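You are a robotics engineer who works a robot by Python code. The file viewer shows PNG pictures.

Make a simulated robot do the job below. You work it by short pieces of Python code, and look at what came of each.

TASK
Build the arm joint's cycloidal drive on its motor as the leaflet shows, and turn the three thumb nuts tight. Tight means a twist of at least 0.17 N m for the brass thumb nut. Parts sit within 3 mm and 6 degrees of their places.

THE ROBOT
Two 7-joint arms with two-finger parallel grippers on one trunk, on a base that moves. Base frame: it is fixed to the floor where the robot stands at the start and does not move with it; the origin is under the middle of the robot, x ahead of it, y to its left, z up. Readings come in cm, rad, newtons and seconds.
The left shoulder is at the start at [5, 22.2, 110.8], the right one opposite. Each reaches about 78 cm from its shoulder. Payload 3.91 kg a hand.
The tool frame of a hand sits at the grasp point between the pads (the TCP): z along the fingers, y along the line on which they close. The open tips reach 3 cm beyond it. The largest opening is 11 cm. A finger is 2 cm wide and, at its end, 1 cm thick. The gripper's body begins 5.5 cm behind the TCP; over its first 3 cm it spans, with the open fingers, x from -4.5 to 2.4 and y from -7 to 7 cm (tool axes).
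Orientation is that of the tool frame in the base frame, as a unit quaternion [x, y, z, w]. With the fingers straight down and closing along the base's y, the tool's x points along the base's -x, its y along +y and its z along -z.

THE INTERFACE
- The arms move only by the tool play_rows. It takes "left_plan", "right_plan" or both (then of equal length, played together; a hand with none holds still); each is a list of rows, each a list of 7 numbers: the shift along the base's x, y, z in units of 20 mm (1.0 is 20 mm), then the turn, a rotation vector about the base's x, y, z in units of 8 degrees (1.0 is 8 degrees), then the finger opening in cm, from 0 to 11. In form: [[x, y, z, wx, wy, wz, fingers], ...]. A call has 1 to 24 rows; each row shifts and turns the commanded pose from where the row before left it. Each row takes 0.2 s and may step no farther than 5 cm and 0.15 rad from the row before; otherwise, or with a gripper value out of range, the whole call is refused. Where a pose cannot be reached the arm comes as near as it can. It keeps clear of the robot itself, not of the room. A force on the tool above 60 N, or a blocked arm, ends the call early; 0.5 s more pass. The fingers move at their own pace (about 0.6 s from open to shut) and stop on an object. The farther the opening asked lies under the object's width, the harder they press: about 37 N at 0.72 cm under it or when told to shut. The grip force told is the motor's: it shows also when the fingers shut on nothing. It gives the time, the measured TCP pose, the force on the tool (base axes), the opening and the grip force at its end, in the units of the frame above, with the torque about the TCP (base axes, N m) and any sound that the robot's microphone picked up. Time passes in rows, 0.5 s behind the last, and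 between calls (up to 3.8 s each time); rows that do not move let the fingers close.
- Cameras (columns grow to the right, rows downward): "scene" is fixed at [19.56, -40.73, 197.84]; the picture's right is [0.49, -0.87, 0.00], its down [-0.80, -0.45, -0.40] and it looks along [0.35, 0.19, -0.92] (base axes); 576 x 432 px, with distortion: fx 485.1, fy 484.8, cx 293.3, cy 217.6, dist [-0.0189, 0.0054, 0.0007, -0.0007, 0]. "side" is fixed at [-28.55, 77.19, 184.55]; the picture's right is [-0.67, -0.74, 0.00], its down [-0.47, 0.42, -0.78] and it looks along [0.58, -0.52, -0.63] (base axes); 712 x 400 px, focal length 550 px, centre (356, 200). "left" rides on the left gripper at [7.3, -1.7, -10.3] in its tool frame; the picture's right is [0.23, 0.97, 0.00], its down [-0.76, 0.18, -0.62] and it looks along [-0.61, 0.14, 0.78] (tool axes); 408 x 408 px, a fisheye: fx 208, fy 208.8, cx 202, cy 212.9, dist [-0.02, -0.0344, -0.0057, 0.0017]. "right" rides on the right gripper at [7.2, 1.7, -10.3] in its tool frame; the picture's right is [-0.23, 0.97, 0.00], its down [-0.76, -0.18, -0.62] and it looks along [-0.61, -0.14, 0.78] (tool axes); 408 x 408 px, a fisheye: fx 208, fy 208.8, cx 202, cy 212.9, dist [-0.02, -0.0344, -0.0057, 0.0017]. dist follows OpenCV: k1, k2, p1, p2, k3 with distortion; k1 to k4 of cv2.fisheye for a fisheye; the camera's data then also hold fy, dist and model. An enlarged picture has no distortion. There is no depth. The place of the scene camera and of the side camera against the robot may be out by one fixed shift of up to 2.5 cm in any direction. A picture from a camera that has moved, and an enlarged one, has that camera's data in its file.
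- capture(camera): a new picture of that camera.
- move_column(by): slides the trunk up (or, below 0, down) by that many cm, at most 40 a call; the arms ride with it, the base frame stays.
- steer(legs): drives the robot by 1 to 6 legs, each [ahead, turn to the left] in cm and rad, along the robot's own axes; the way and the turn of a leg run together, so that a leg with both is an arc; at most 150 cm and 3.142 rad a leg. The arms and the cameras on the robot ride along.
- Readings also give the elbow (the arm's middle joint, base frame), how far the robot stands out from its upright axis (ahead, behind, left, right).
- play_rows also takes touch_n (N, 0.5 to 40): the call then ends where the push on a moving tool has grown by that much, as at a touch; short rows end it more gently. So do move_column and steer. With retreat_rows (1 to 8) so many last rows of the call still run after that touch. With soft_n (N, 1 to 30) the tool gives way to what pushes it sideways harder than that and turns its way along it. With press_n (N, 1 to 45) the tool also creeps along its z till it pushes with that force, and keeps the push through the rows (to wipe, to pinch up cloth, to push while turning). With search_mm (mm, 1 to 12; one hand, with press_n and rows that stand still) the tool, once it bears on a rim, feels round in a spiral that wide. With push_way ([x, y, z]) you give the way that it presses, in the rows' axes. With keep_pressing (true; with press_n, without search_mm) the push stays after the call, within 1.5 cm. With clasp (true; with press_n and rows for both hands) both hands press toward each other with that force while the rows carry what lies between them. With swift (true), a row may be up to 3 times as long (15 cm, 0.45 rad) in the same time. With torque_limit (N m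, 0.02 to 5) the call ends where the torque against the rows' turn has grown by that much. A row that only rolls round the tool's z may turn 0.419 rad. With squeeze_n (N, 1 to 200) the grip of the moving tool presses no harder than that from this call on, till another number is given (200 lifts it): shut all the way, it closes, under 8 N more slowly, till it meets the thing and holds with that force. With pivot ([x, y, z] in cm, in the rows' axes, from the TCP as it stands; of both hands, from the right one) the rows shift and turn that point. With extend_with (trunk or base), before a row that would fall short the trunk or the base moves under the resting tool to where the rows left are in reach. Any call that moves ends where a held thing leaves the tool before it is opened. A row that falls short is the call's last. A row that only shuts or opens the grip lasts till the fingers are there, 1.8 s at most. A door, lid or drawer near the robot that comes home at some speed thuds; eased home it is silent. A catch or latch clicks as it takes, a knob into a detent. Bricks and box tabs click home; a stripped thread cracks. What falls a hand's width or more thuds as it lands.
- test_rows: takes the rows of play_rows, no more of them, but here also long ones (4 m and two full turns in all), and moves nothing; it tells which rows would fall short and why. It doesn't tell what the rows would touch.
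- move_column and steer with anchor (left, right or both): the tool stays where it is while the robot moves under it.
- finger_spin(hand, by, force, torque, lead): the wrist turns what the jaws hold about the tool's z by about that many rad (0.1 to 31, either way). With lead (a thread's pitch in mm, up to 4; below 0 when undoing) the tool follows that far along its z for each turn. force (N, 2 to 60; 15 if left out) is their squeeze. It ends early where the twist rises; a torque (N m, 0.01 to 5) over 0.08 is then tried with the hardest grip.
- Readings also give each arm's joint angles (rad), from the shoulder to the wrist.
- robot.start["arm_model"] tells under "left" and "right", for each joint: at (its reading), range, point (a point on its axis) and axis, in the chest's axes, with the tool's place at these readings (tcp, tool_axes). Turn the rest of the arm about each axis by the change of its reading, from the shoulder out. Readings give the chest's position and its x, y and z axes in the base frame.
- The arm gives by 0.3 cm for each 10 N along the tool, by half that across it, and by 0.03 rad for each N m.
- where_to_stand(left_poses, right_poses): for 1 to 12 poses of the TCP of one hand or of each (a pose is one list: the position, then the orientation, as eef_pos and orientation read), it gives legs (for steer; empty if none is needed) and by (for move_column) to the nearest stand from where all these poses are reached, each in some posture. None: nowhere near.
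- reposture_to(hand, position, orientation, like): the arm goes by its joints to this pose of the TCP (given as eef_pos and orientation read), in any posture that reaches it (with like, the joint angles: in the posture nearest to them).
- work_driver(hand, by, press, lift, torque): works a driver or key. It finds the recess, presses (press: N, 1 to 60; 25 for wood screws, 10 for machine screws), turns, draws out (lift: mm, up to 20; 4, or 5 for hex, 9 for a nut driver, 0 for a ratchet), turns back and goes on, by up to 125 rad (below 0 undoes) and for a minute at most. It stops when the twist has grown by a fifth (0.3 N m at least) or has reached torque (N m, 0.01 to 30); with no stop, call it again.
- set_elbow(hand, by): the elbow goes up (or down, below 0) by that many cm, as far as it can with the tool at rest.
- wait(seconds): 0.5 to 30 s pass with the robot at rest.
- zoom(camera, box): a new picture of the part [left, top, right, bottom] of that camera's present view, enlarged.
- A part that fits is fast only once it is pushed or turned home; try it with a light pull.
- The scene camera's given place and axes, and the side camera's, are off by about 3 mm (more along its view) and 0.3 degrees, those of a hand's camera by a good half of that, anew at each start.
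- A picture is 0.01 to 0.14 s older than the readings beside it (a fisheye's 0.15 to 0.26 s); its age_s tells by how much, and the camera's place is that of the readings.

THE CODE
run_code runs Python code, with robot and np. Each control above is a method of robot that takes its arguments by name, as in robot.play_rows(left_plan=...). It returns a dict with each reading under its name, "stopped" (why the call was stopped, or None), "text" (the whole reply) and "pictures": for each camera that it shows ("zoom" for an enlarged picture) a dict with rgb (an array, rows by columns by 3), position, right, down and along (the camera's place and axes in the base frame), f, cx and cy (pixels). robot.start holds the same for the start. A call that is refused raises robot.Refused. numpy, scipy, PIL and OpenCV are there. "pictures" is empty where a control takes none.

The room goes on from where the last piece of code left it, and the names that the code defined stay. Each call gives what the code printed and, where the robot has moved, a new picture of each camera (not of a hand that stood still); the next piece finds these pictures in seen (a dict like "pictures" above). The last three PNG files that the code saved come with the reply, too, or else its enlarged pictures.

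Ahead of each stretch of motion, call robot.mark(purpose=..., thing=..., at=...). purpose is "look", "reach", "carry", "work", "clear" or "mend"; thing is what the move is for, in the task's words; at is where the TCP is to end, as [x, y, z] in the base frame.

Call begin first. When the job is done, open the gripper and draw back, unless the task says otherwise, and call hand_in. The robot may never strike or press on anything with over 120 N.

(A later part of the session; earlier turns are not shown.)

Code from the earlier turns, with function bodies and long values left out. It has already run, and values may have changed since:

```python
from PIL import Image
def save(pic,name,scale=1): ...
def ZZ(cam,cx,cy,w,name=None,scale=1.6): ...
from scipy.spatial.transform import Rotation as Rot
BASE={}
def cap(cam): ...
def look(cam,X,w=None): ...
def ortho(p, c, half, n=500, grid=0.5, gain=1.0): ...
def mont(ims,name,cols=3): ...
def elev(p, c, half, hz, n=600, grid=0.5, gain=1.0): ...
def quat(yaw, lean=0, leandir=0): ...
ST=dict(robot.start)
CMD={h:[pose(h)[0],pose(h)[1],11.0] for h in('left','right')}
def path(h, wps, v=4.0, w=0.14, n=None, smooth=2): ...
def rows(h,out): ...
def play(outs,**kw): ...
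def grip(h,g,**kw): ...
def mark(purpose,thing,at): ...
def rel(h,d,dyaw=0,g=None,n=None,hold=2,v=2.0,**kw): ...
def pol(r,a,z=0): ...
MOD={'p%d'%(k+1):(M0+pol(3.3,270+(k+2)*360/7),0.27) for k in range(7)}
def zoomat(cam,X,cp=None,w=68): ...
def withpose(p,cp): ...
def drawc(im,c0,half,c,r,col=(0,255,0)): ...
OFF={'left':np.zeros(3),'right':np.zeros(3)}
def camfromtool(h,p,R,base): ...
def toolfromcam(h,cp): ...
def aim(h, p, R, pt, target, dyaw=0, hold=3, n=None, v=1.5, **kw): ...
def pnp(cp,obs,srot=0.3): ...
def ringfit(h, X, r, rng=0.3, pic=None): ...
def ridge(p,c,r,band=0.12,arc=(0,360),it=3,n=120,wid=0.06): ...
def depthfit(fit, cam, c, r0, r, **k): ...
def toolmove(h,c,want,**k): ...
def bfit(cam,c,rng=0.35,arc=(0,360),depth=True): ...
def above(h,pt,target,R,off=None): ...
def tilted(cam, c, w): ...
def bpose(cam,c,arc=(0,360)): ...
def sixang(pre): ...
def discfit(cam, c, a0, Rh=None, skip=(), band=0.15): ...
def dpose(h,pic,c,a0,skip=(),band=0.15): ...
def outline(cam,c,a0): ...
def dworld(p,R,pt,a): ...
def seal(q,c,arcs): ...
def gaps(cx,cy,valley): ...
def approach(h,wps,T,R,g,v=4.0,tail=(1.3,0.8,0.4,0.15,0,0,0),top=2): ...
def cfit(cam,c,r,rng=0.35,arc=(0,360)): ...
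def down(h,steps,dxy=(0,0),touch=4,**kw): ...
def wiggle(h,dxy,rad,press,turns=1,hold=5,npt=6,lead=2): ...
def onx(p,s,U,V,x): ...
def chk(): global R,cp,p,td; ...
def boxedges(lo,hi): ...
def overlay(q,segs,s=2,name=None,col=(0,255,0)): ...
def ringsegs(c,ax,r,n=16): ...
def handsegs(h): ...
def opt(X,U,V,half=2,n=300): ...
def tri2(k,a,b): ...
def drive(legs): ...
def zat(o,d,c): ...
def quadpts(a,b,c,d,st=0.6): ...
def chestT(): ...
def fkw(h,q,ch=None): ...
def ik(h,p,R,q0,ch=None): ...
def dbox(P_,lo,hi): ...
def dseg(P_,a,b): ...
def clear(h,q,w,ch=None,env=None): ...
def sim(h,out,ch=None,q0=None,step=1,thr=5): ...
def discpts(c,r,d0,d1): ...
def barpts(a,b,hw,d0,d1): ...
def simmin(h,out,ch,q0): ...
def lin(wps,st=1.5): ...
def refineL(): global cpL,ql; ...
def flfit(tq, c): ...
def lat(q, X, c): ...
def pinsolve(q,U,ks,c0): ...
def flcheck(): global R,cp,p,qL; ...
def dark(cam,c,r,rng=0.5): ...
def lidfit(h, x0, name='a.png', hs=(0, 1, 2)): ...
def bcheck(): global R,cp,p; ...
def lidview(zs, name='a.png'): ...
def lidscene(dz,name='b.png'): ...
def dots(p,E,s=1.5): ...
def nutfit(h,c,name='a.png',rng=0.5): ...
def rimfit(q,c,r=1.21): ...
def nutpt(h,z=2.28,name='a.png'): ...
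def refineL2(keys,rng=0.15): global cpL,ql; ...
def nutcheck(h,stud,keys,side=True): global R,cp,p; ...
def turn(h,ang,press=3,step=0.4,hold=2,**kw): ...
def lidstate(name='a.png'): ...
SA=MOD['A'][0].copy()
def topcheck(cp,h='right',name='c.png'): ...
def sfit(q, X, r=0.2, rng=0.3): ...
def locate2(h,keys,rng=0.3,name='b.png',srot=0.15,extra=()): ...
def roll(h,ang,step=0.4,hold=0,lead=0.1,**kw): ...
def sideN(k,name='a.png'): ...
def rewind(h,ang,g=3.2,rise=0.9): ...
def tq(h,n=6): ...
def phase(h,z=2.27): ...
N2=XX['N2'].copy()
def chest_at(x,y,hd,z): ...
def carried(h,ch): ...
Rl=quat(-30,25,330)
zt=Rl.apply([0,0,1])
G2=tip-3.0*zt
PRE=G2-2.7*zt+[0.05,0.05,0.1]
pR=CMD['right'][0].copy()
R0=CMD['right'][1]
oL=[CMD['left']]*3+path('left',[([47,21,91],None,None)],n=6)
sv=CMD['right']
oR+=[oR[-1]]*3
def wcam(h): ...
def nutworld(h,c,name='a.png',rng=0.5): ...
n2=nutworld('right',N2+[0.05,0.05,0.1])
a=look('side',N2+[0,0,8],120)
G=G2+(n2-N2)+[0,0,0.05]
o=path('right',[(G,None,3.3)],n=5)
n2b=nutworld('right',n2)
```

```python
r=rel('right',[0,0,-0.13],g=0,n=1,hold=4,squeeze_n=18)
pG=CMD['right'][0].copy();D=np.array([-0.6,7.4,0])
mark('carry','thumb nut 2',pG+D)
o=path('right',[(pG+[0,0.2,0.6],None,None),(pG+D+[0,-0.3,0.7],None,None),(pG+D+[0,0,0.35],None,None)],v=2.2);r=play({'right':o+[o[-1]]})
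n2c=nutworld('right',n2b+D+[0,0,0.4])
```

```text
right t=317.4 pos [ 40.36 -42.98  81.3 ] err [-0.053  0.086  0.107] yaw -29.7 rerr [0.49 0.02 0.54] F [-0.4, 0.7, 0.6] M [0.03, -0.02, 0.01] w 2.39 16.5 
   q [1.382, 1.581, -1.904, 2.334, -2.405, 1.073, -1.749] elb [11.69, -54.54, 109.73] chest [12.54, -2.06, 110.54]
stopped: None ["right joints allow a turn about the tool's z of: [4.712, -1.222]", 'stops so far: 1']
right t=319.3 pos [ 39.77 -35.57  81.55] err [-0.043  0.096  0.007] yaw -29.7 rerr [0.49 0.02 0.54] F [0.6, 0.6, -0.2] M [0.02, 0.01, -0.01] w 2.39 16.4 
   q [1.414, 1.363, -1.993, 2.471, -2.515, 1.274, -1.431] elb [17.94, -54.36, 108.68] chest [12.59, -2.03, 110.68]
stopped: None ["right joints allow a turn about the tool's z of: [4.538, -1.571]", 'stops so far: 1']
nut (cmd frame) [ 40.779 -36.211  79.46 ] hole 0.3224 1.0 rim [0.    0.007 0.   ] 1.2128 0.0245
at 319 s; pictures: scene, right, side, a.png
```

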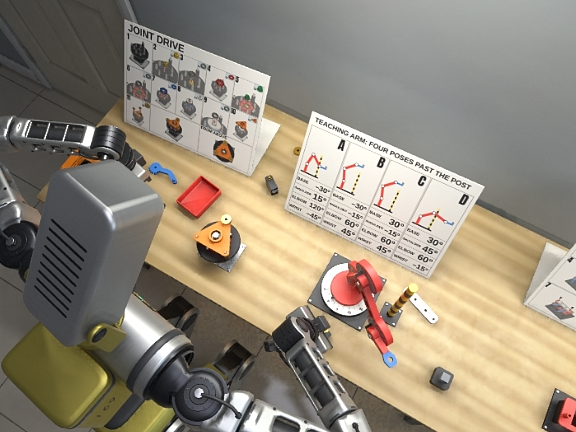

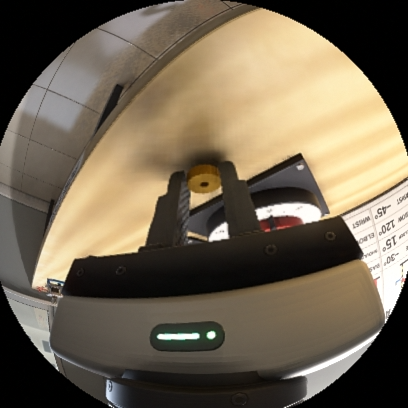

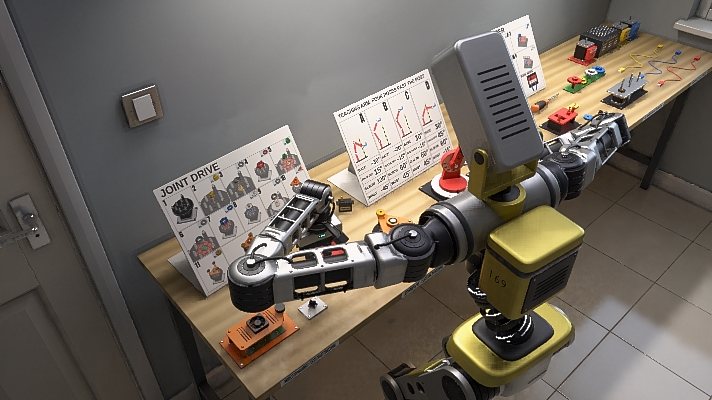

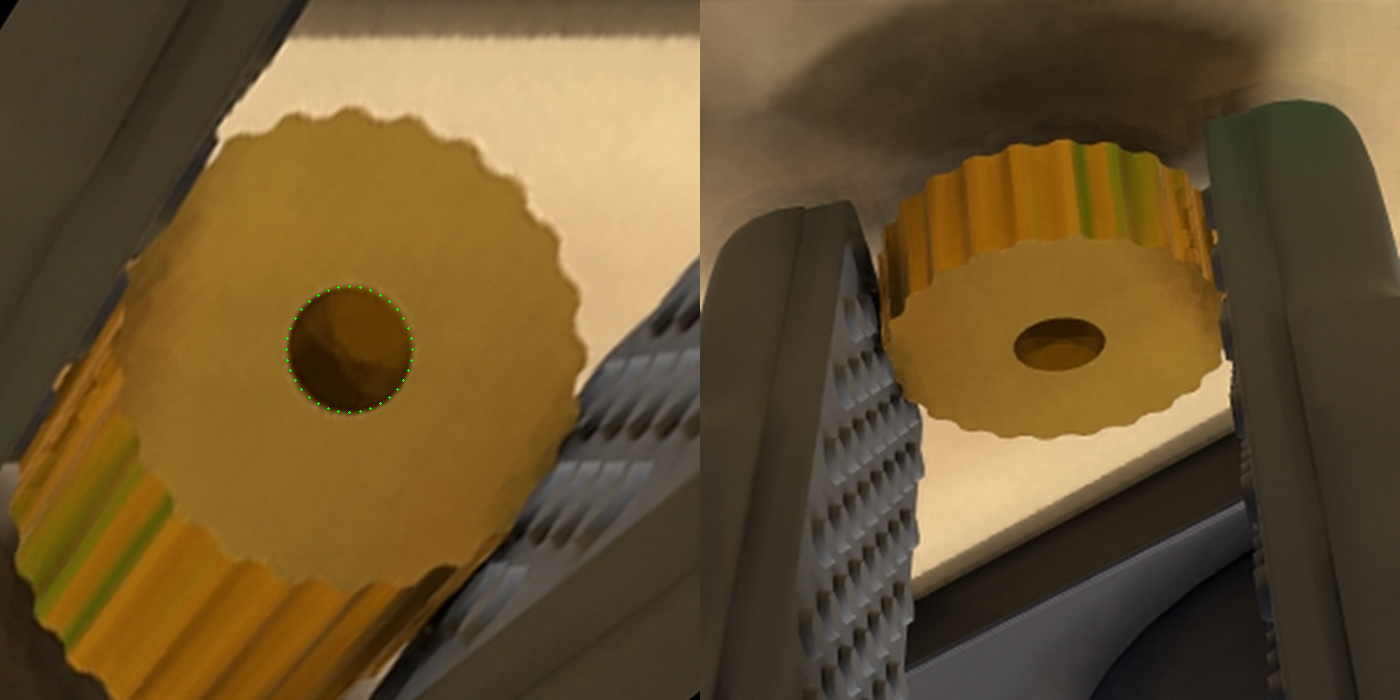

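```python
r=down('right',[0.12,0.1,0.08,0.06,0.06,0.05,0],touch=3)
pS=np.array(ST['right_eef_pos']);print(pS)
nS=np.r_[n2c[:2],79.27];RV=quat(-30)
TV=nS+[0,0,2.27+0.03]
p0=CMD['right'][0].copy();o=[[p0,Rl,3.4]]
piv=Rl.inv().apply(nS-p0);print(piv)
for t in [0.1,0.35,0.62,0.85,0.96,1,1,1]:
    Rt=Rot.from_rotvec((RV*Rl.inv()).as_rotvec()*t)*Rl;o.append([nS-Rt.apply(piv*(1-t)+np.array([0,0,2.3])*t)+[0,0,0.15*np.sin(np.pi*t)],Rt,3.4])
mark('reach','thumb nut 2',TV)
r=play({'right':o})
ptN=nutpt('right',2.3)
```

```text
right t=320.8 pos [ 39.89 -35.5   81.33] err [0.077 0.166 0.257] yaw -29.7 rerr [ 0.46 -0.09  0.55] F [0.2, 0.4, 0.5] M [-0.01, -0.03, 0.0] w 2.39 16.9 
   q [1.405, 1.36, -1.995, 2.466, -2.525, 1.269, -1.428] elb [18.05, -54.01, 108.58] chest [12.58, -2.02, 110.68]
stopped: stopped in row 5 (right hand): the force on the tool changed by as much as was asked; the commanded pose now lies on the row's line, as far along as the tool got ["right joints allow a turn about the tool's z of: [4.538, -1.745]", 'stops so far: 1', "stopped in row 5 (right hand): the force on the tool changed by as much as was asked; the commanded pose now lies on the row's line, as far along as the tool got"]
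[ 39.89 -35.5   81.33]
[-0.135  0.011  2.336]
right t=323.0 pos [ 40.88 -36.11  81.6 ] err [0.101 0.101 0.03 ] yaw -29.7 rerr [ 0.49 -0.37  0.34] F [0.4, -0.6, 0.0] M [-0.02, -0.02, 0.01] w 3.37 0.1 
   q [1.504, 1.306, -1.887, 2.185, -1.81, 1.262, -1.848] elb [19.66, -53.98, 109.34] chest [12.58, -2.03, 110.68]
stopped: None ["right joints allow a turn about the tool's z of: [4.887, -1.047]", 'stops so far: 1']
hole [0.183 0.006 2.3  ] 0.3237 0.97 far rim [ 0.181 -0.002  2.3  ] 1.2118 0.68 rim [0.184 0.002 2.3  ] 1.2283 0.61
nut in tool [ 0.148 -0.001  2.361] 1.2161 0.028
at 323 s; pictures: scene, right, side, a.png
```

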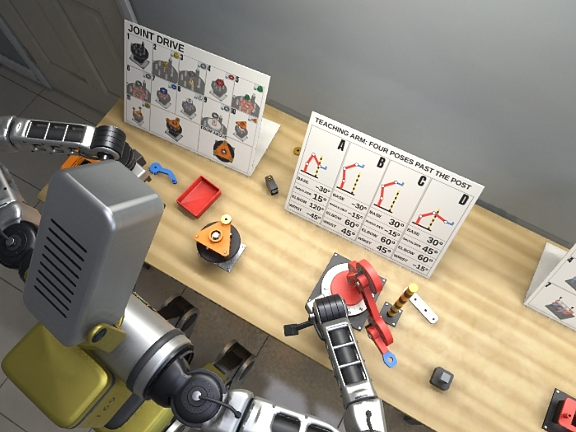

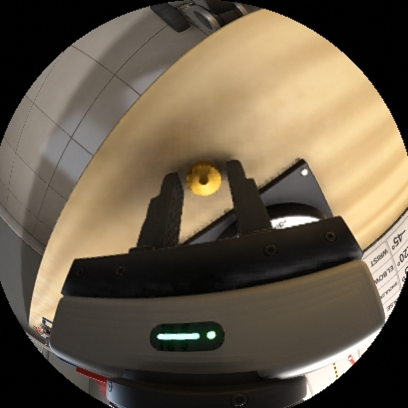

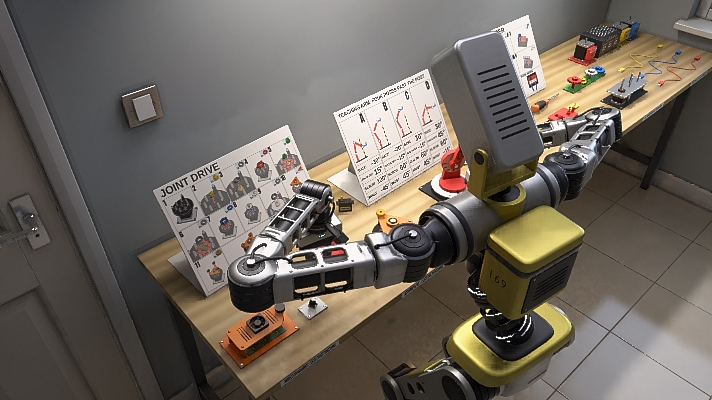

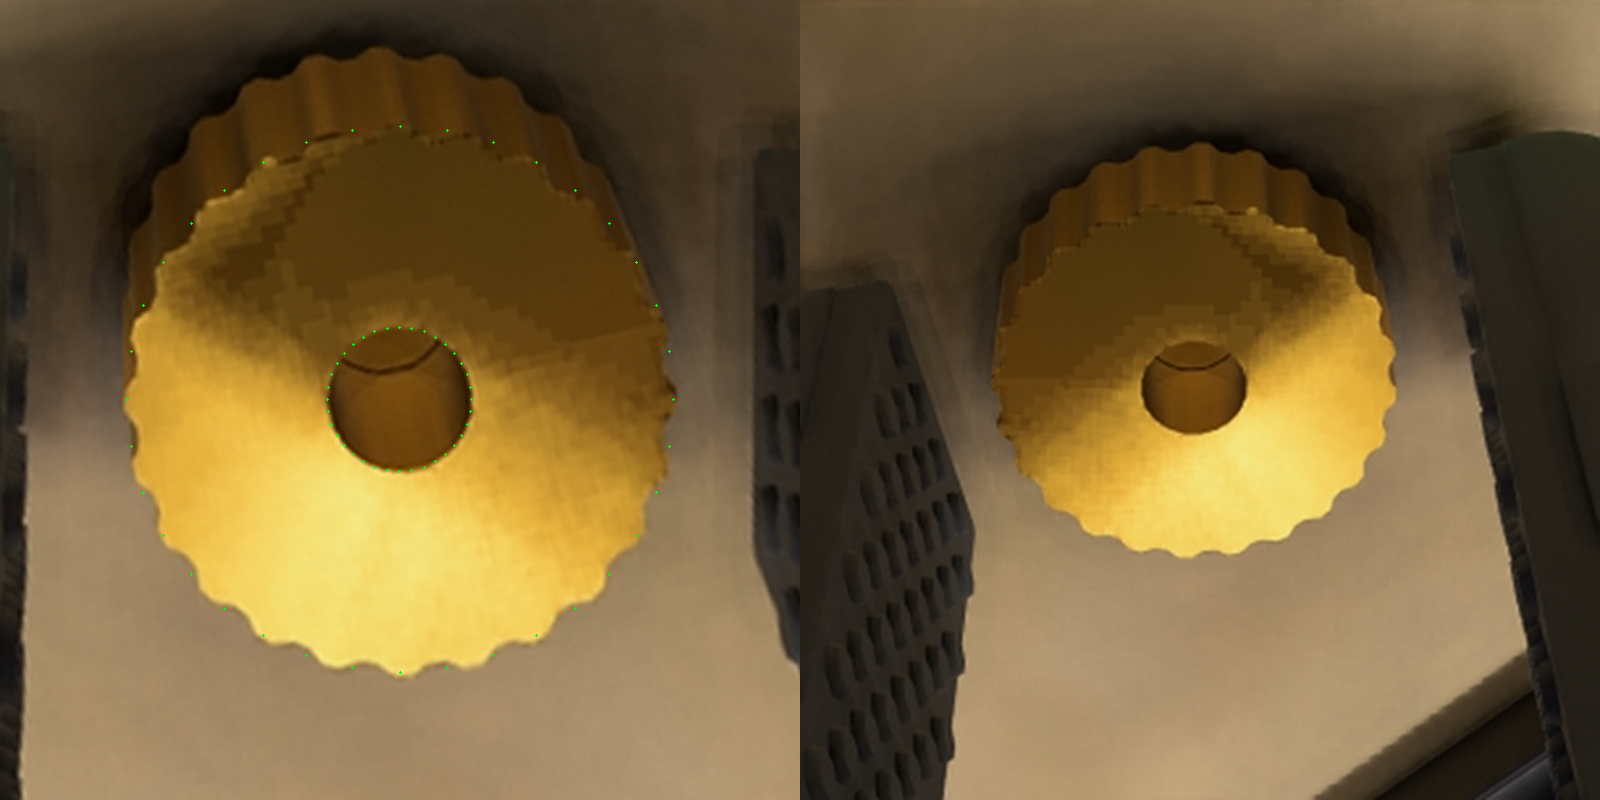

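```python
r=toolmove('right',ptN,[0,0,2.28],n=1,hold=2)
ptN=nutpt('right',2.28)
```

```text
right t=323.8 pos [ 40.45 -36.04  81.43] err [-0.2    0.098 -0.059] yaw -29.7 rerr [ 0.46 -0.48  0.34] F [0.8, 0.4, -0.3] M [-0.01, -0.03, 0.01] w 3.37 0.0 
   q [1.499, 1.314, -1.888, 2.196, -1.819, 1.26, -1.843] elb [19.72, -54.18, 109.54] chest [12.58, -2.02, 110.68]
stopped: None ["right joints allow a turn about the tool's z of: [4.887, -1.047]", 'stops so far: 1']
hole [-0.114  0.18   2.28 ] 0.3258 0.98 far rim [-0.114  0.174  2.28 ] 1.2184 0.72 rim [-0.125  0.186  2.28 ] 1.2187 0.76
nut in tool [-0.11   0.18   2.273] 1.2227 0.0272
at 324 s; pictures: scene, right, side, a.png
```

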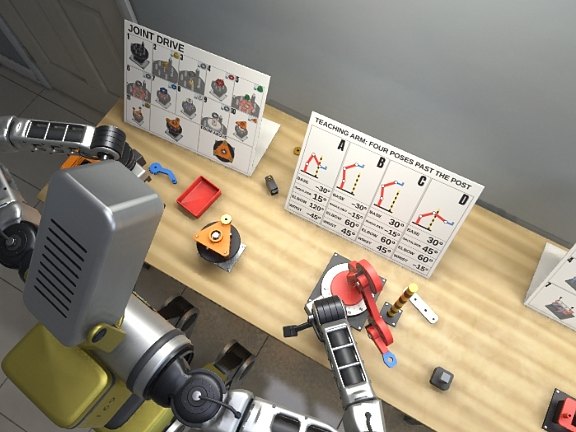

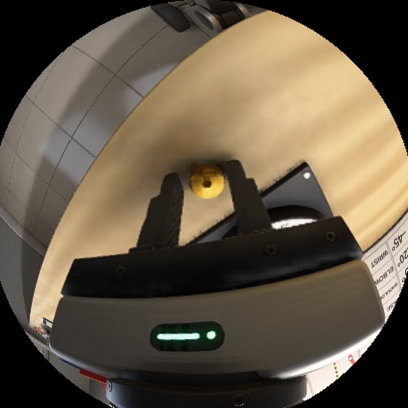

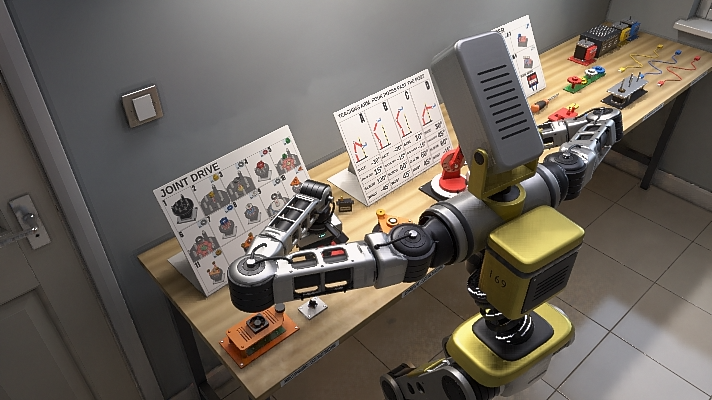

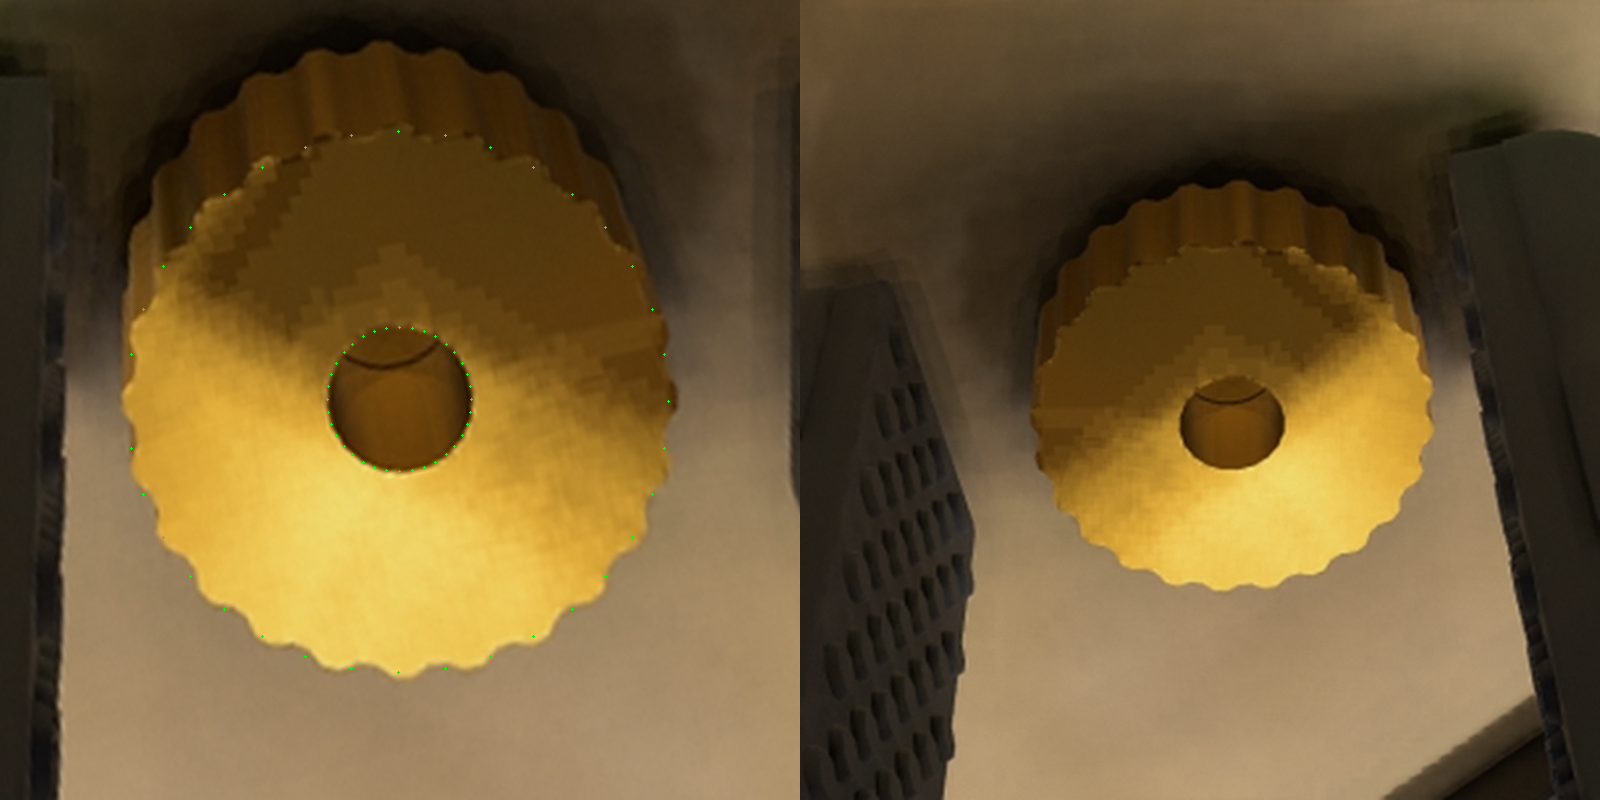

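```python
r=toolmove('right',[-0.06,0.1,0],[0,0,0],n=1,hold=1)
r=grip('right',0,squeeze_n=22)
ptN=nutpt('right',2.28)
```

```text
right t=324.3 pos [ 40.65 -36.    81.54] err [-0.102  0.081  0.051] yaw -29.7 rerr [ 0.49 -0.37  0.34] F [0.6, 1.3, 0.7] M [0.01, -0.02, 0.03] w 3.37 0.0 
   q [1.499, 1.309, -1.888, 2.192, -1.817, 1.26, -1.841] elb [19.71, -53.98, 109.57] chest [12.58, -2.02, 110.68]
stopped: None ["right joints allow a turn about the tool's z of: [4.887, -1.047]", 'stops so far: 1']
right t=325.1 pos [ 40.65 -36.01  81.53] err [-0.102  0.071  0.041] yaw -29.7 rerr [ 0.49 -0.37  0.34] F [-0.3, 0.4, -1.2] M [-0.02, 0.01, 0.01] w 2.39 21.8 
   q [1.499, 1.309, -1.888, 2.192, -1.817, 1.26, -1.841] elb [19.71, -53.98, 109.57] chest [12.58, -2.03, 110.68]
stopped: None ["right joints allow a turn about the tool's z of: [4.887, -1.047]", 'stops so far: 1']
hole [-0.084 -0.006  2.28 ] 0.3261 1.0 far rim [-0.13  -0.015  2.28 ] 1.1862 0.74 rim [-0.076 -0.027  2.28 ] 1.2227 0.7
nut in tool [-0.072 -0.003  2.259] 1.224 0.0274
at 325 s; pictures: scene, right, side, a.png
```

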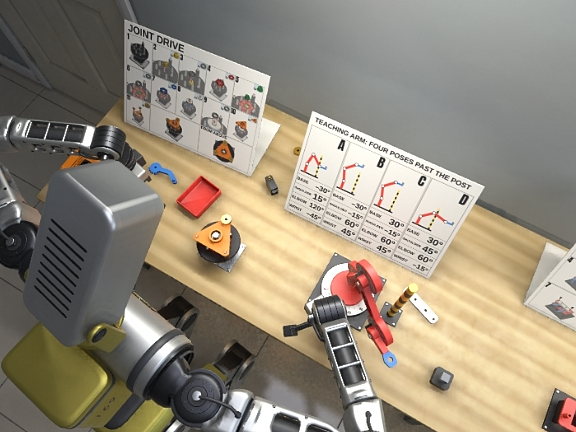

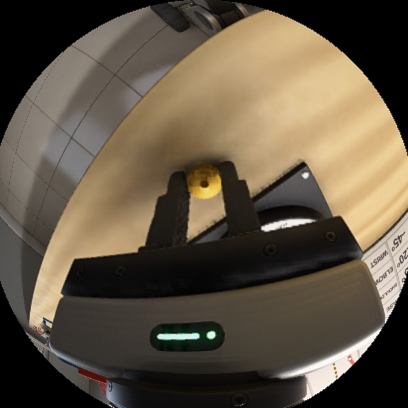

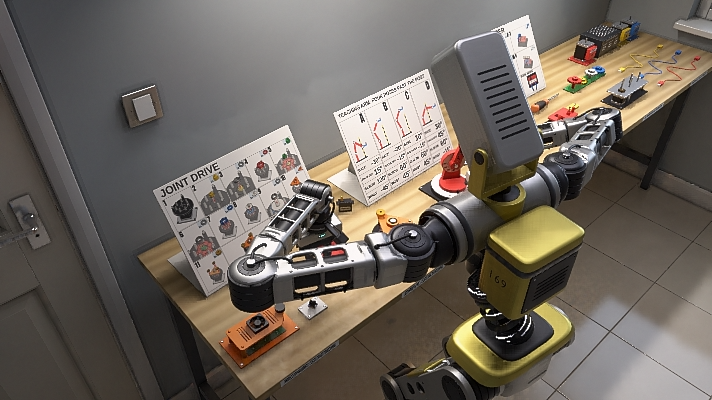

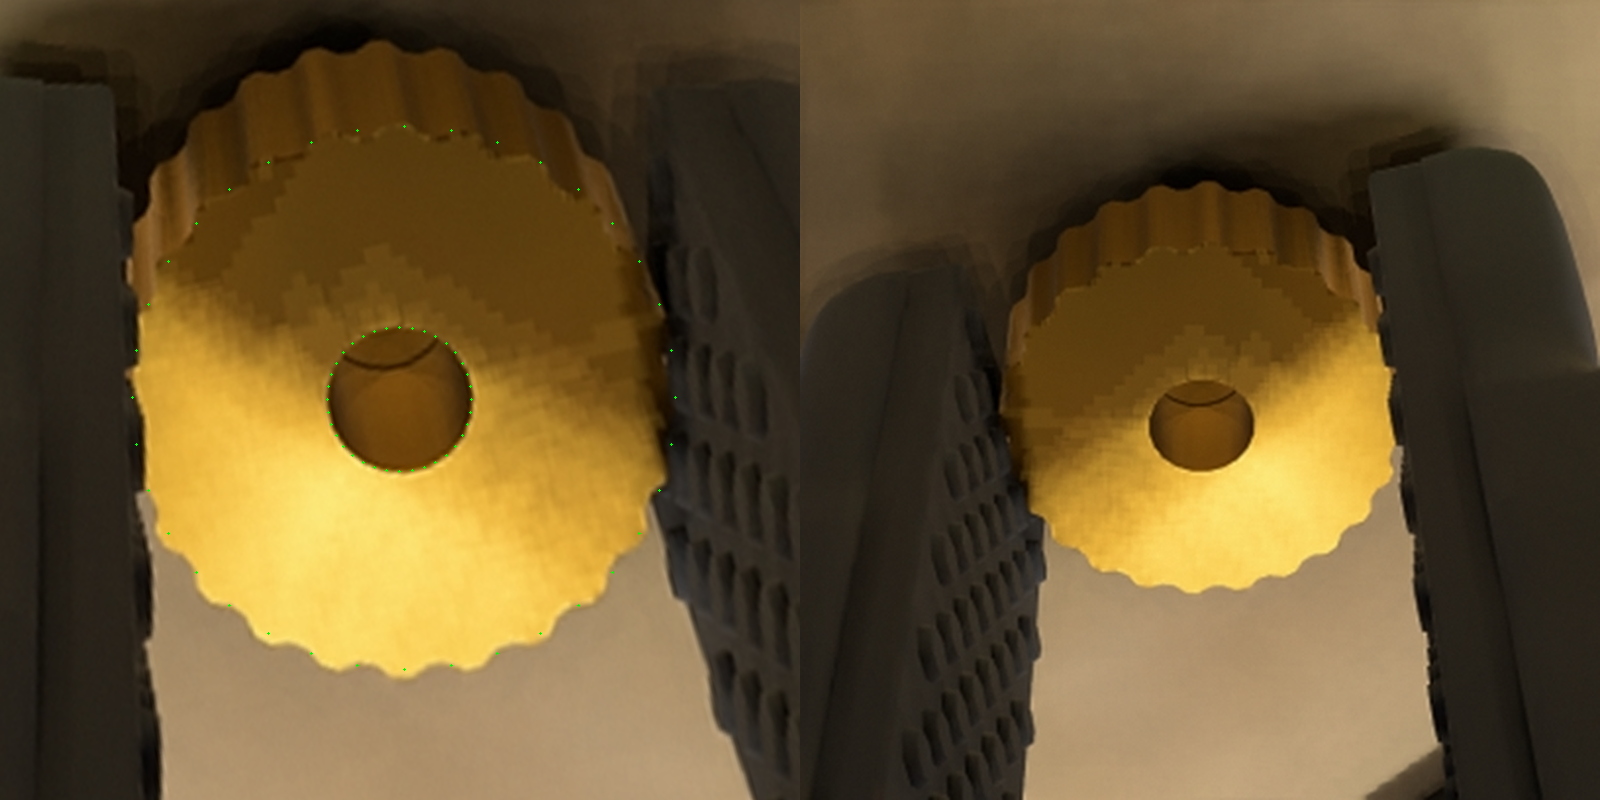

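```python
NH=1.37
qs=look('scene',SA+[0,0,1],60);cA=dark(qs,[SA[0],SA[1],89.33+0.07],0.325,0.3);print('nut A by scene',cA, 'studs by scene',[sfit(look('scene',MOD[k][0],60),MOD[k][0]+[0,0,0.07],0.2,0.15)-MOD[k][0] for k in 'BC'])
MOD['NA']=(np.array([SA[0],SA[1],89.33]),0.325)
SB=MOD['B'][0].copy();RN=quat(22);pR=CMD['right'][0].copy()
TR=above('right',ptN,SB+[0,0,NH+0.45],RN,off=np.array([0.1,0.1,0.1]))
oR=[[pR+[0,0,0.4],CMD['right'][1],0]];sv=CMD['right'];CMD['right']=oR[-1]
oR+=approach('right',[(pR+[0.2,2,3],None,0),([42.5,-18,92.5],quat(-5),0),([43.3,-9,94.6],quat(12),0)],TR,RN,0,top=1.6,tail=(1.0,0.5,0.2,0,0,0,0));CMD['right']=sv
q=sim('right',oR,step=3);t=robot.test_rows(right_plan=rows('right',oR))['text'];print(t,len(oR))
if t.startswith('every'):
    mark('carry','thumb nut 2',TR)
    r=play({'right':oR})
    ptN=nutpt('right',2.26,'c.png')
    ZZ('right',190,170,240,'a.png',2.5)
    OFF['right']=np.array([0.1,0.1,0.1])
    cp,p,R=locate2('right',['C','NA','p4'],rng=0.3)
    print('nut bottom',p+R.apply(ptN+[0,0,NH])-SB)
```

```text
nut A by scene (array([50.541, -3.224, 89.4  ]), 0.3197, 1.0) studs by scene [array([-0.017,  0.021,  0.07 ]), array([-0.019,  0.034,  0.07 ])]
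0 [ 40.8 -36.1  81.9] yaw -30 e 0.0 elb [ 20. -54. 110.] q7 -1.84 {'teach': (3.5, 'fing')}
3 [ 41.4 -29.1  86.9] yaw -22 e 0.0 elb [ 25. -53. 111.] q7 -1.72 {}
6 [ 42.3 -19.7  91.5] yaw -8 e 0.0 elb [ 34. -47. 113.] q7 -1.66 {}
9 [43.2 -9.6 94.3] yaw 11 e 0.0 elb [ 41. -38. 115.] q7 -1.78 {'motor': (2.8, 'fing')}
12 [43.5 -0.5 94.2] yaw 21 e 0.0 elb [ 44. -29. 115.] q7 -1.87 {'motor': (2.8, 'fing')}
15 [43.6  0.9 93.1] yaw 22 e 0.0 elb [ 44. -28. 114.] q7 -1.88 {'motor': (1.7, 'fing')}
18 [43.6  0.9 92.6] yaw 22 e 0.0 elb [ 44. -28. 114.] q7 -1.87 {'motor': (1.2, 'fing')}
20 [43.6  0.9 92.6] yaw 22 e 0.0 elb [ 44. -28. 114.] q7 -1.87 {'motor': (1.2, 'fing')}
every row is in reach 21
right t=329.4 pos [43.45  1.11 92.42] err [-0.137  0.174 -0.169] yaw 22.3 rerr [0.77 0.27 0.26] F [-0.3, 0.5, -1.5] M [-0.01, 0.01, -0.02] w 2.39 21.0 
   q [1.674, 0.035, -1.635, 1.834, -1.482, 1.473, -1.88] elb [43.75, -28.34, 113.7] chest [12.64, -2.04, 110.81]
stopped: None ["right joints allow a turn about the tool's z of: [5.411, -1.047]", 'stops so far: 1']
hole [-0.072  0.004  2.26 ] 0.3242 1.0 far rim [-0.126 -0.019  2.26 ] 1.1832 0.63 rim [-0.089  0.005  2.26 ] 1.2135 0.67
nut in tool [-0.071  0.005  2.258] 1.2222 0.0277
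locate rms 1.54 tool [43.481  0.977 92.303] cmd-true [ 0.107 -0.041  0.287] rot err [ 0.19  -0.389  0.046]
nut bottom [0.014 0.16  0.265]
at 329 s; pictures: scene, right, side, c.png, a.png, b.png
```

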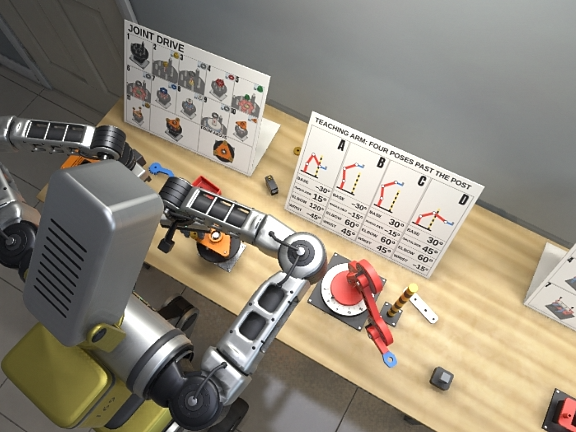

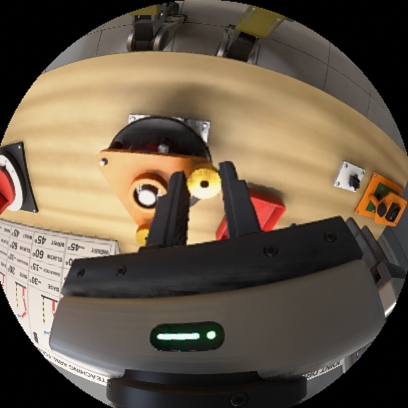

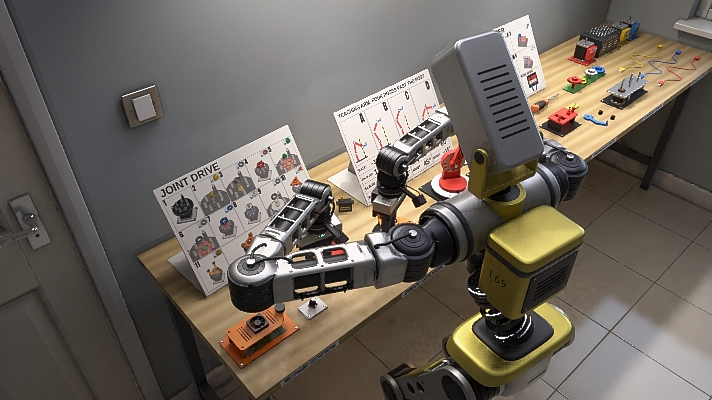

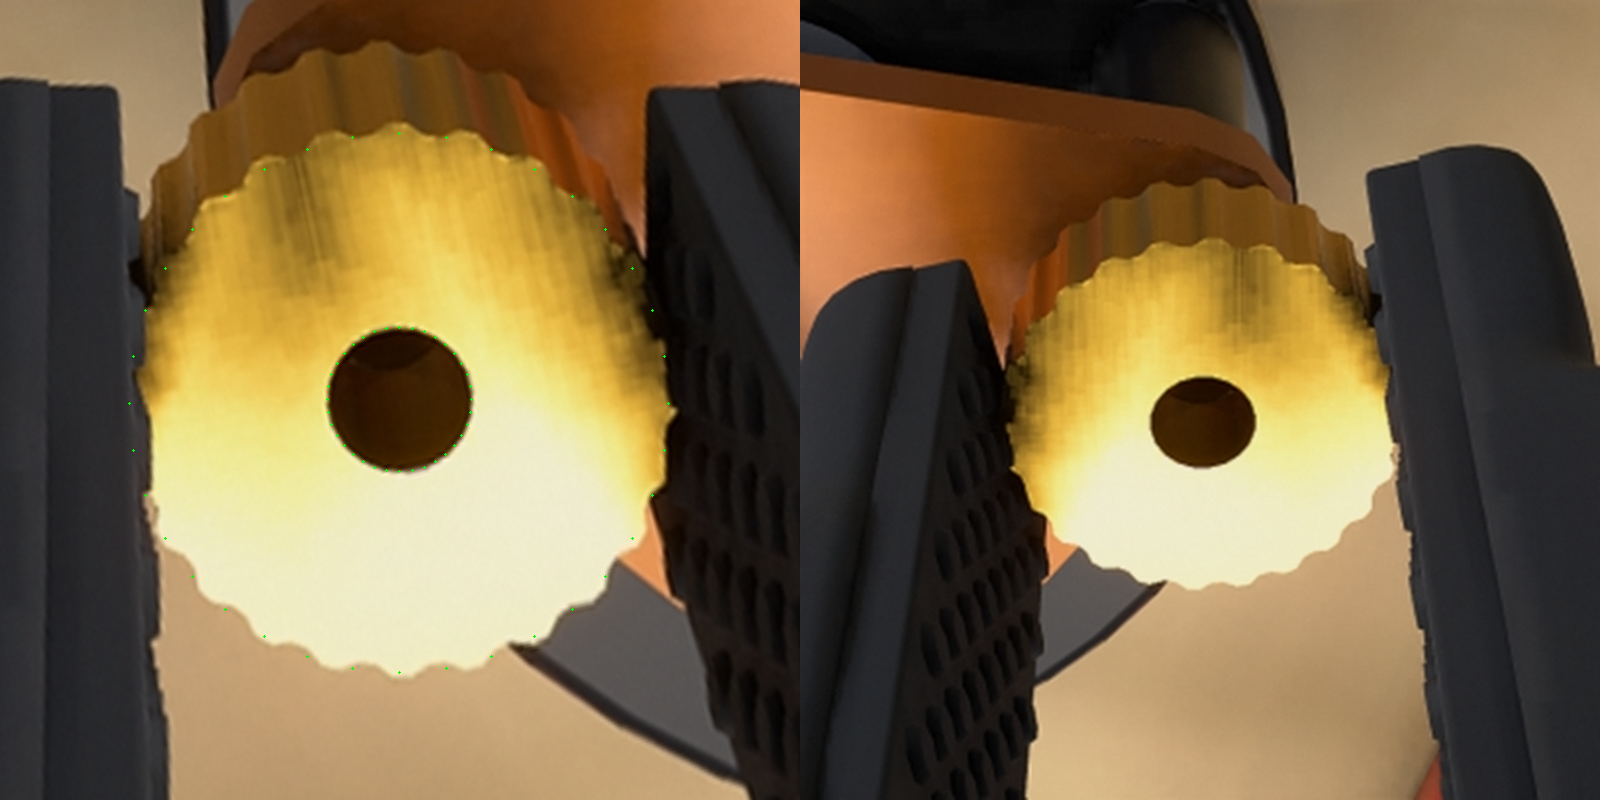

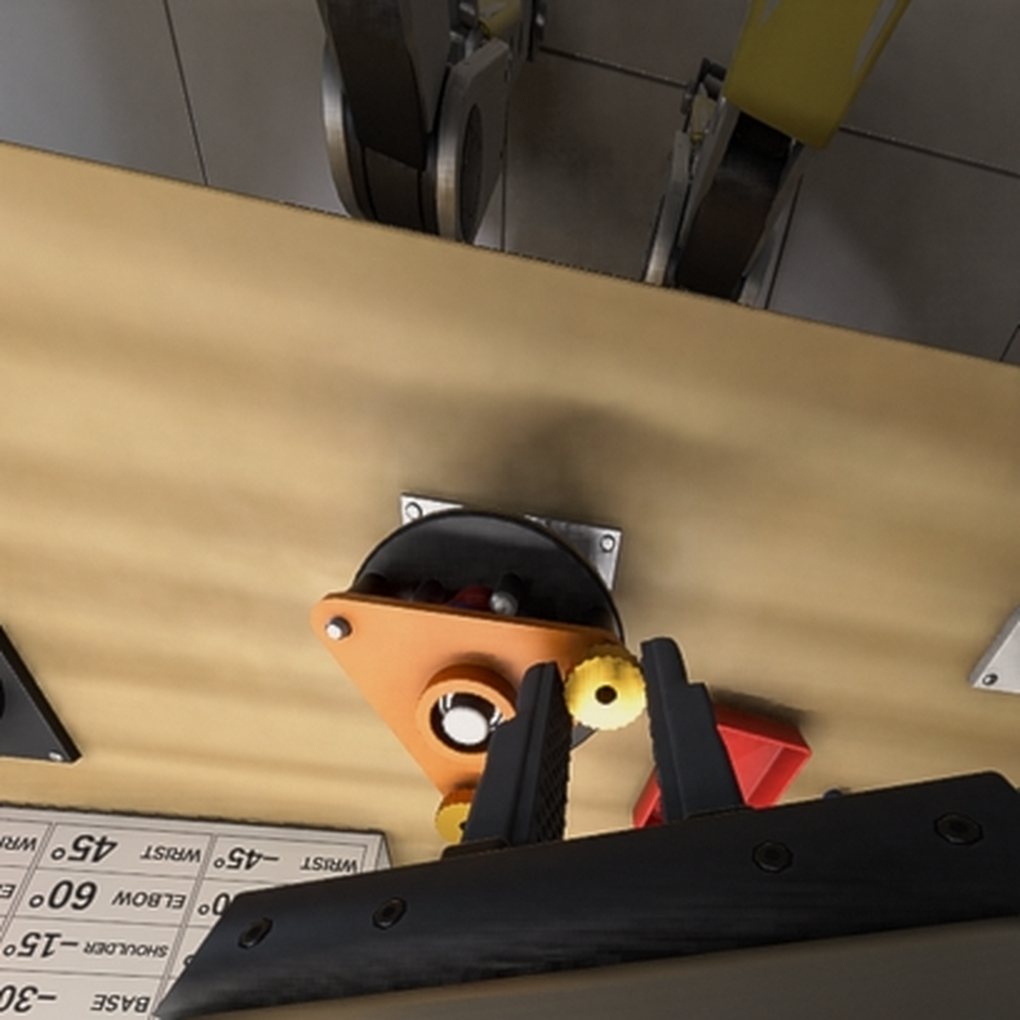

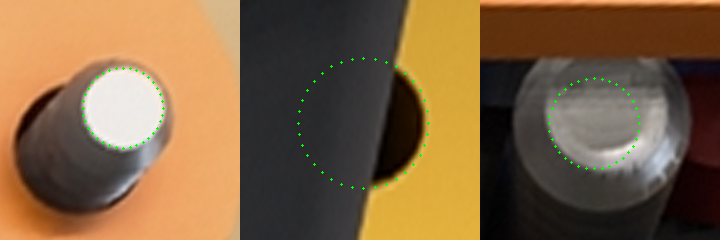

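```python
MOD['NA']=(np.array([50.56,-3.25,89.33]),0.325)
def locate3(h,keys,rng=0.25,name='b.png',srot=0.2):
    sv=CMD[h][1];CMD[h][1]=Rot.from_quat(ST[h+'_orientation'])
    try: return locate2(h,keys,rng,name,srot)
    finally: CMD[h][1]=sv
OFF['right']=np.array([0.1,-0.04,0.2])
cp,p,R=locate3('right',['C','NA'],0.15);print('nut bottom',p+R.apply(ptN+[0,0,NH])-SB)
cap('left');cpL=camfromtool('left',np.array(ST['left_eef_pos']),Rot.from_quat(ST['left_orientation']),BASE['left'])
q=withpose(zoomat('left',SB+[0,0,0.6],cpL,68),cpL);im1=elev(q,SB+[0,0,0.6],2,1.5,800,grid=0.25,gain=1.4);print('left view dir',SB-q['position'])
q=look('side',SB+[0,0,1]);im2=elev(q,SB+[0,0,0.6],2,1.5,800,grid=0.25,gain=1.4)
mont([im1,im2],'a.png')
qs=look('scene',SB+[0,0,1],60);mont([ortho(qs,SB+[0,0,1.7],2.5,800,grid=0.25)],'c.png')
```

```text
locate rms 0.30 tool [43.505  0.933 92.401] cmd-true [0.082 0.004 0.189] rot err [ 0.197 -0.237 -0.461]
nut bottom [0.013 0.164 0.364]
left view dir [  3.808 -20.064 -12.904]
at 329 s; pictures: b.png, a.png, c.png
```

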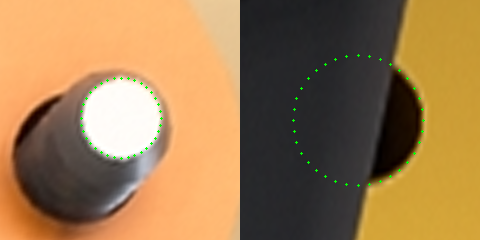

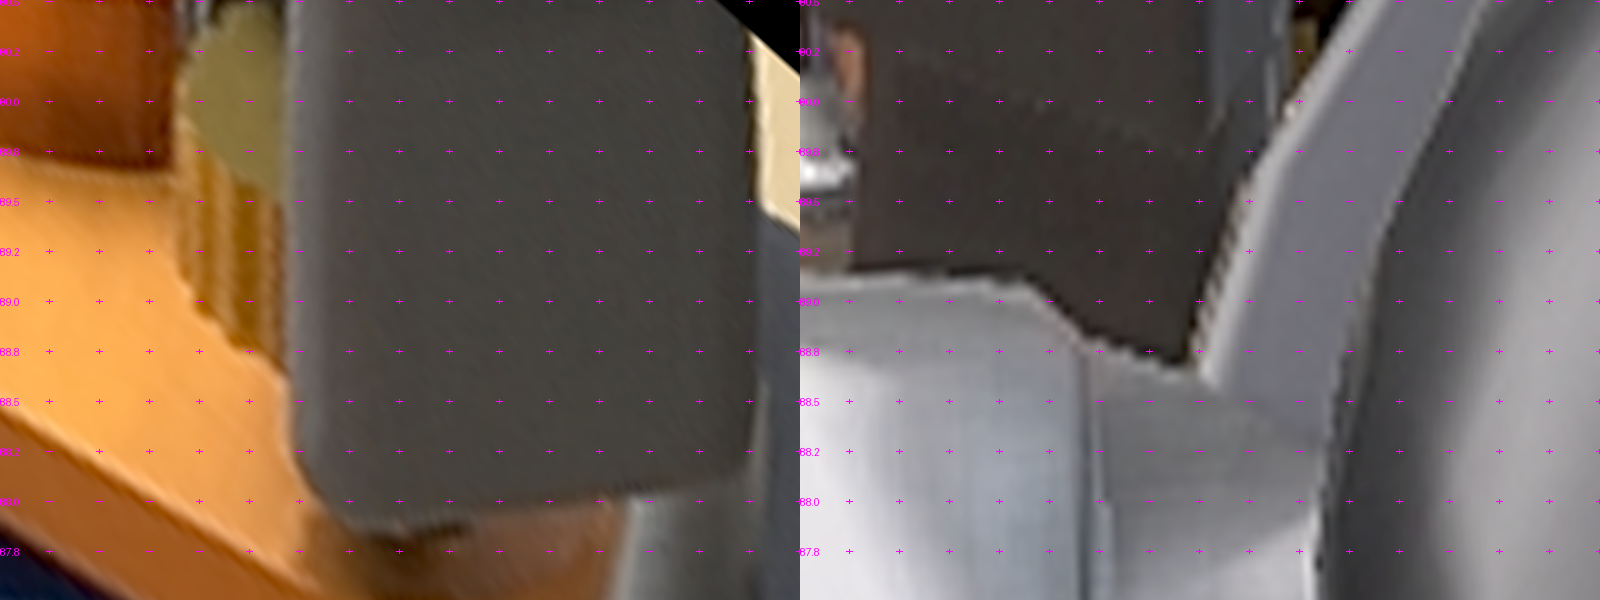

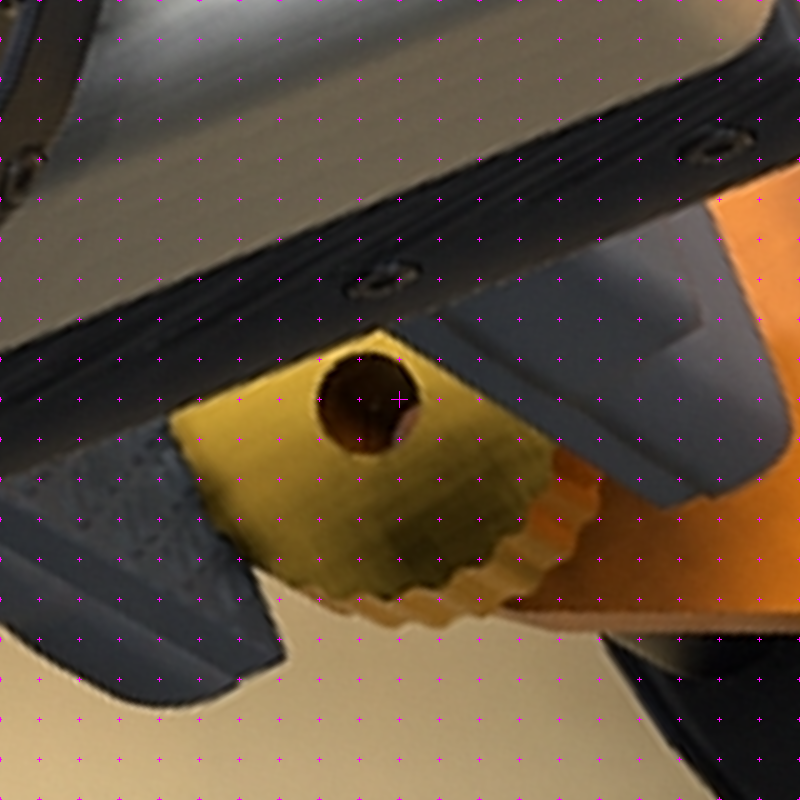

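```python
r=rel('right',[0.0,-0.14,-0.18],n=2,hold=3)
def scn(S,dz,name='c.png'):
    qs=look('scene',S+[0,0,1],60);c=dark(qs,S+[0,0,dz+0.07],0.32,0.3);d=c[0]-S-[-0.018,0.027,0.07];print('scene: nut top',d,c[1:]);mont([ortho(qs,S+[0,0,dz+0.07],2,600,grid=0.25)],name);return d
cp,p,R=locate3('right',['C','NA'],0.15);d=p+R.apply(ptN+[0,0,NH])-SB;print('nut bottom',d)
d2=scn(SB,d[2]+NH)
```

```text
right t=330.5 pos [43.44  0.86 92.15] err [-0.147  0.064 -0.259] yaw 22.4 rerr [0.77 0.27 0.37] F [-0.1, 0.0, -0.5] M [0.01, 0.01, 0.01] w 2.39 21.5 
   q [1.67, 0.04, -1.639, 1.838, -1.487, 1.47, -1.88] elb [44.13, -28.3, 113.58] chest [12.64, -2.04, 110.81]
stopped: None ["right joints allow a turn about the tool's z of: [5.411, -1.047]", 'stops so far: 1']
locate rms 0.32 tool [43.52   0.793 92.135] cmd-true [0.067 0.004 0.274] rot err [ 0.216 -0.259 -0.503]
nut bottom [0.029 0.025 0.098]
scene: nut top [-0.018  0.013  1.468] (0.3231, 1.0)
at 331 s; pictures: scene, side, b.png, c.png
```

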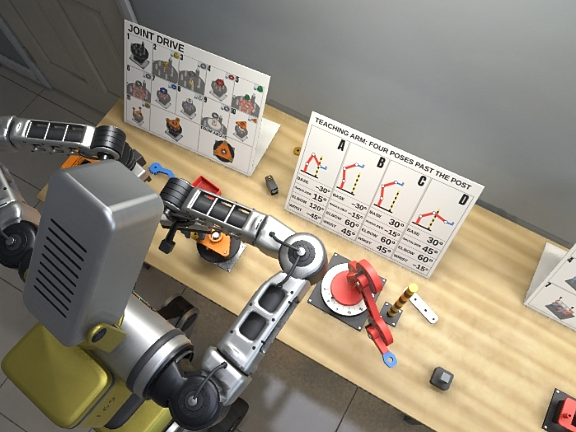

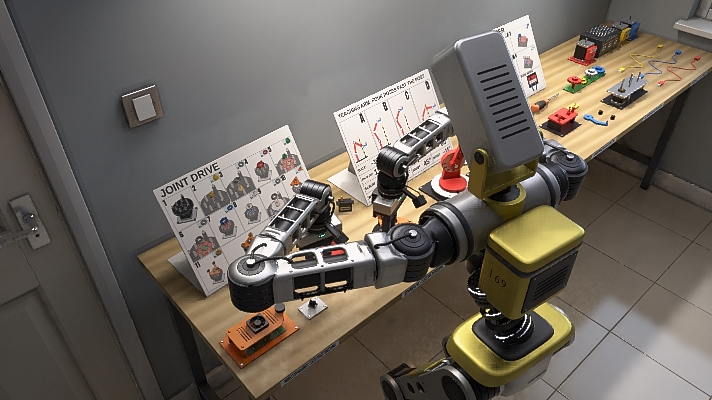

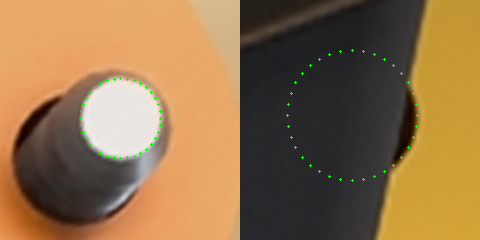

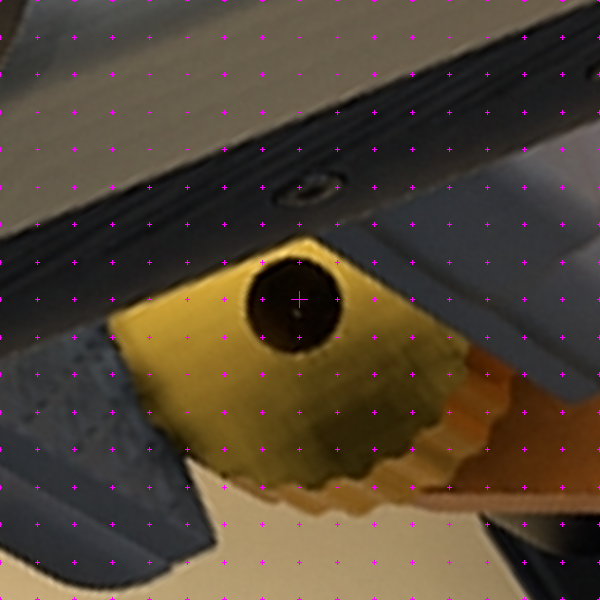

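```python
r=down('right',[0.06]*8+[0,0],touch=3)
cp,p,R=locate3('right',['C','p4'],0.12);d=p+R.apply(ptN+[0,0,NH])-SB;print('nut bottom',d)
d2=scn(SB,NH)
```

```text
right t=332.5 pos [43.44  0.79 92.1 ] err [-0.147 -0.006  0.171] yaw 22.4 rerr [0.74 0.38 0.37] F [-2.4, -1.6, 1.1] M [0.02, 0.03, 0.03] w 2.39 20.8 
   q [1.667, 0.038, -1.644, 1.834, -1.489, 1.468, -1.883] elb [43.8, -28.04, 113.36] chest [12.62, -2.06, 110.81]
stopped: stopped in row 7 (right hand): the force on the tool changed by as much as was asked; the commanded pose now lies on the row's line, as far along as the tool got ["right joints allow a turn about the tool's z of: [5.411, -1.047]", 'stops so far: 1', "stopped in row 7 (right hand): the force on the tool changed by as much as was asked; the commanded pose now lies on the row's line, as far along as the tool got"]
locate rms 0.46 tool [43.63   0.711 91.826] cmd-true [-0.042  0.085  0.274] rot err [ 0.243 -0.14  -0.534]
nut bottom [ 0.124 -0.056 -0.211]
scene: nut top [-0.036 -0.058  1.37 ] (0.3228, 1.0)
at 333 s; pictures: scene, side, b.png, c.png
```

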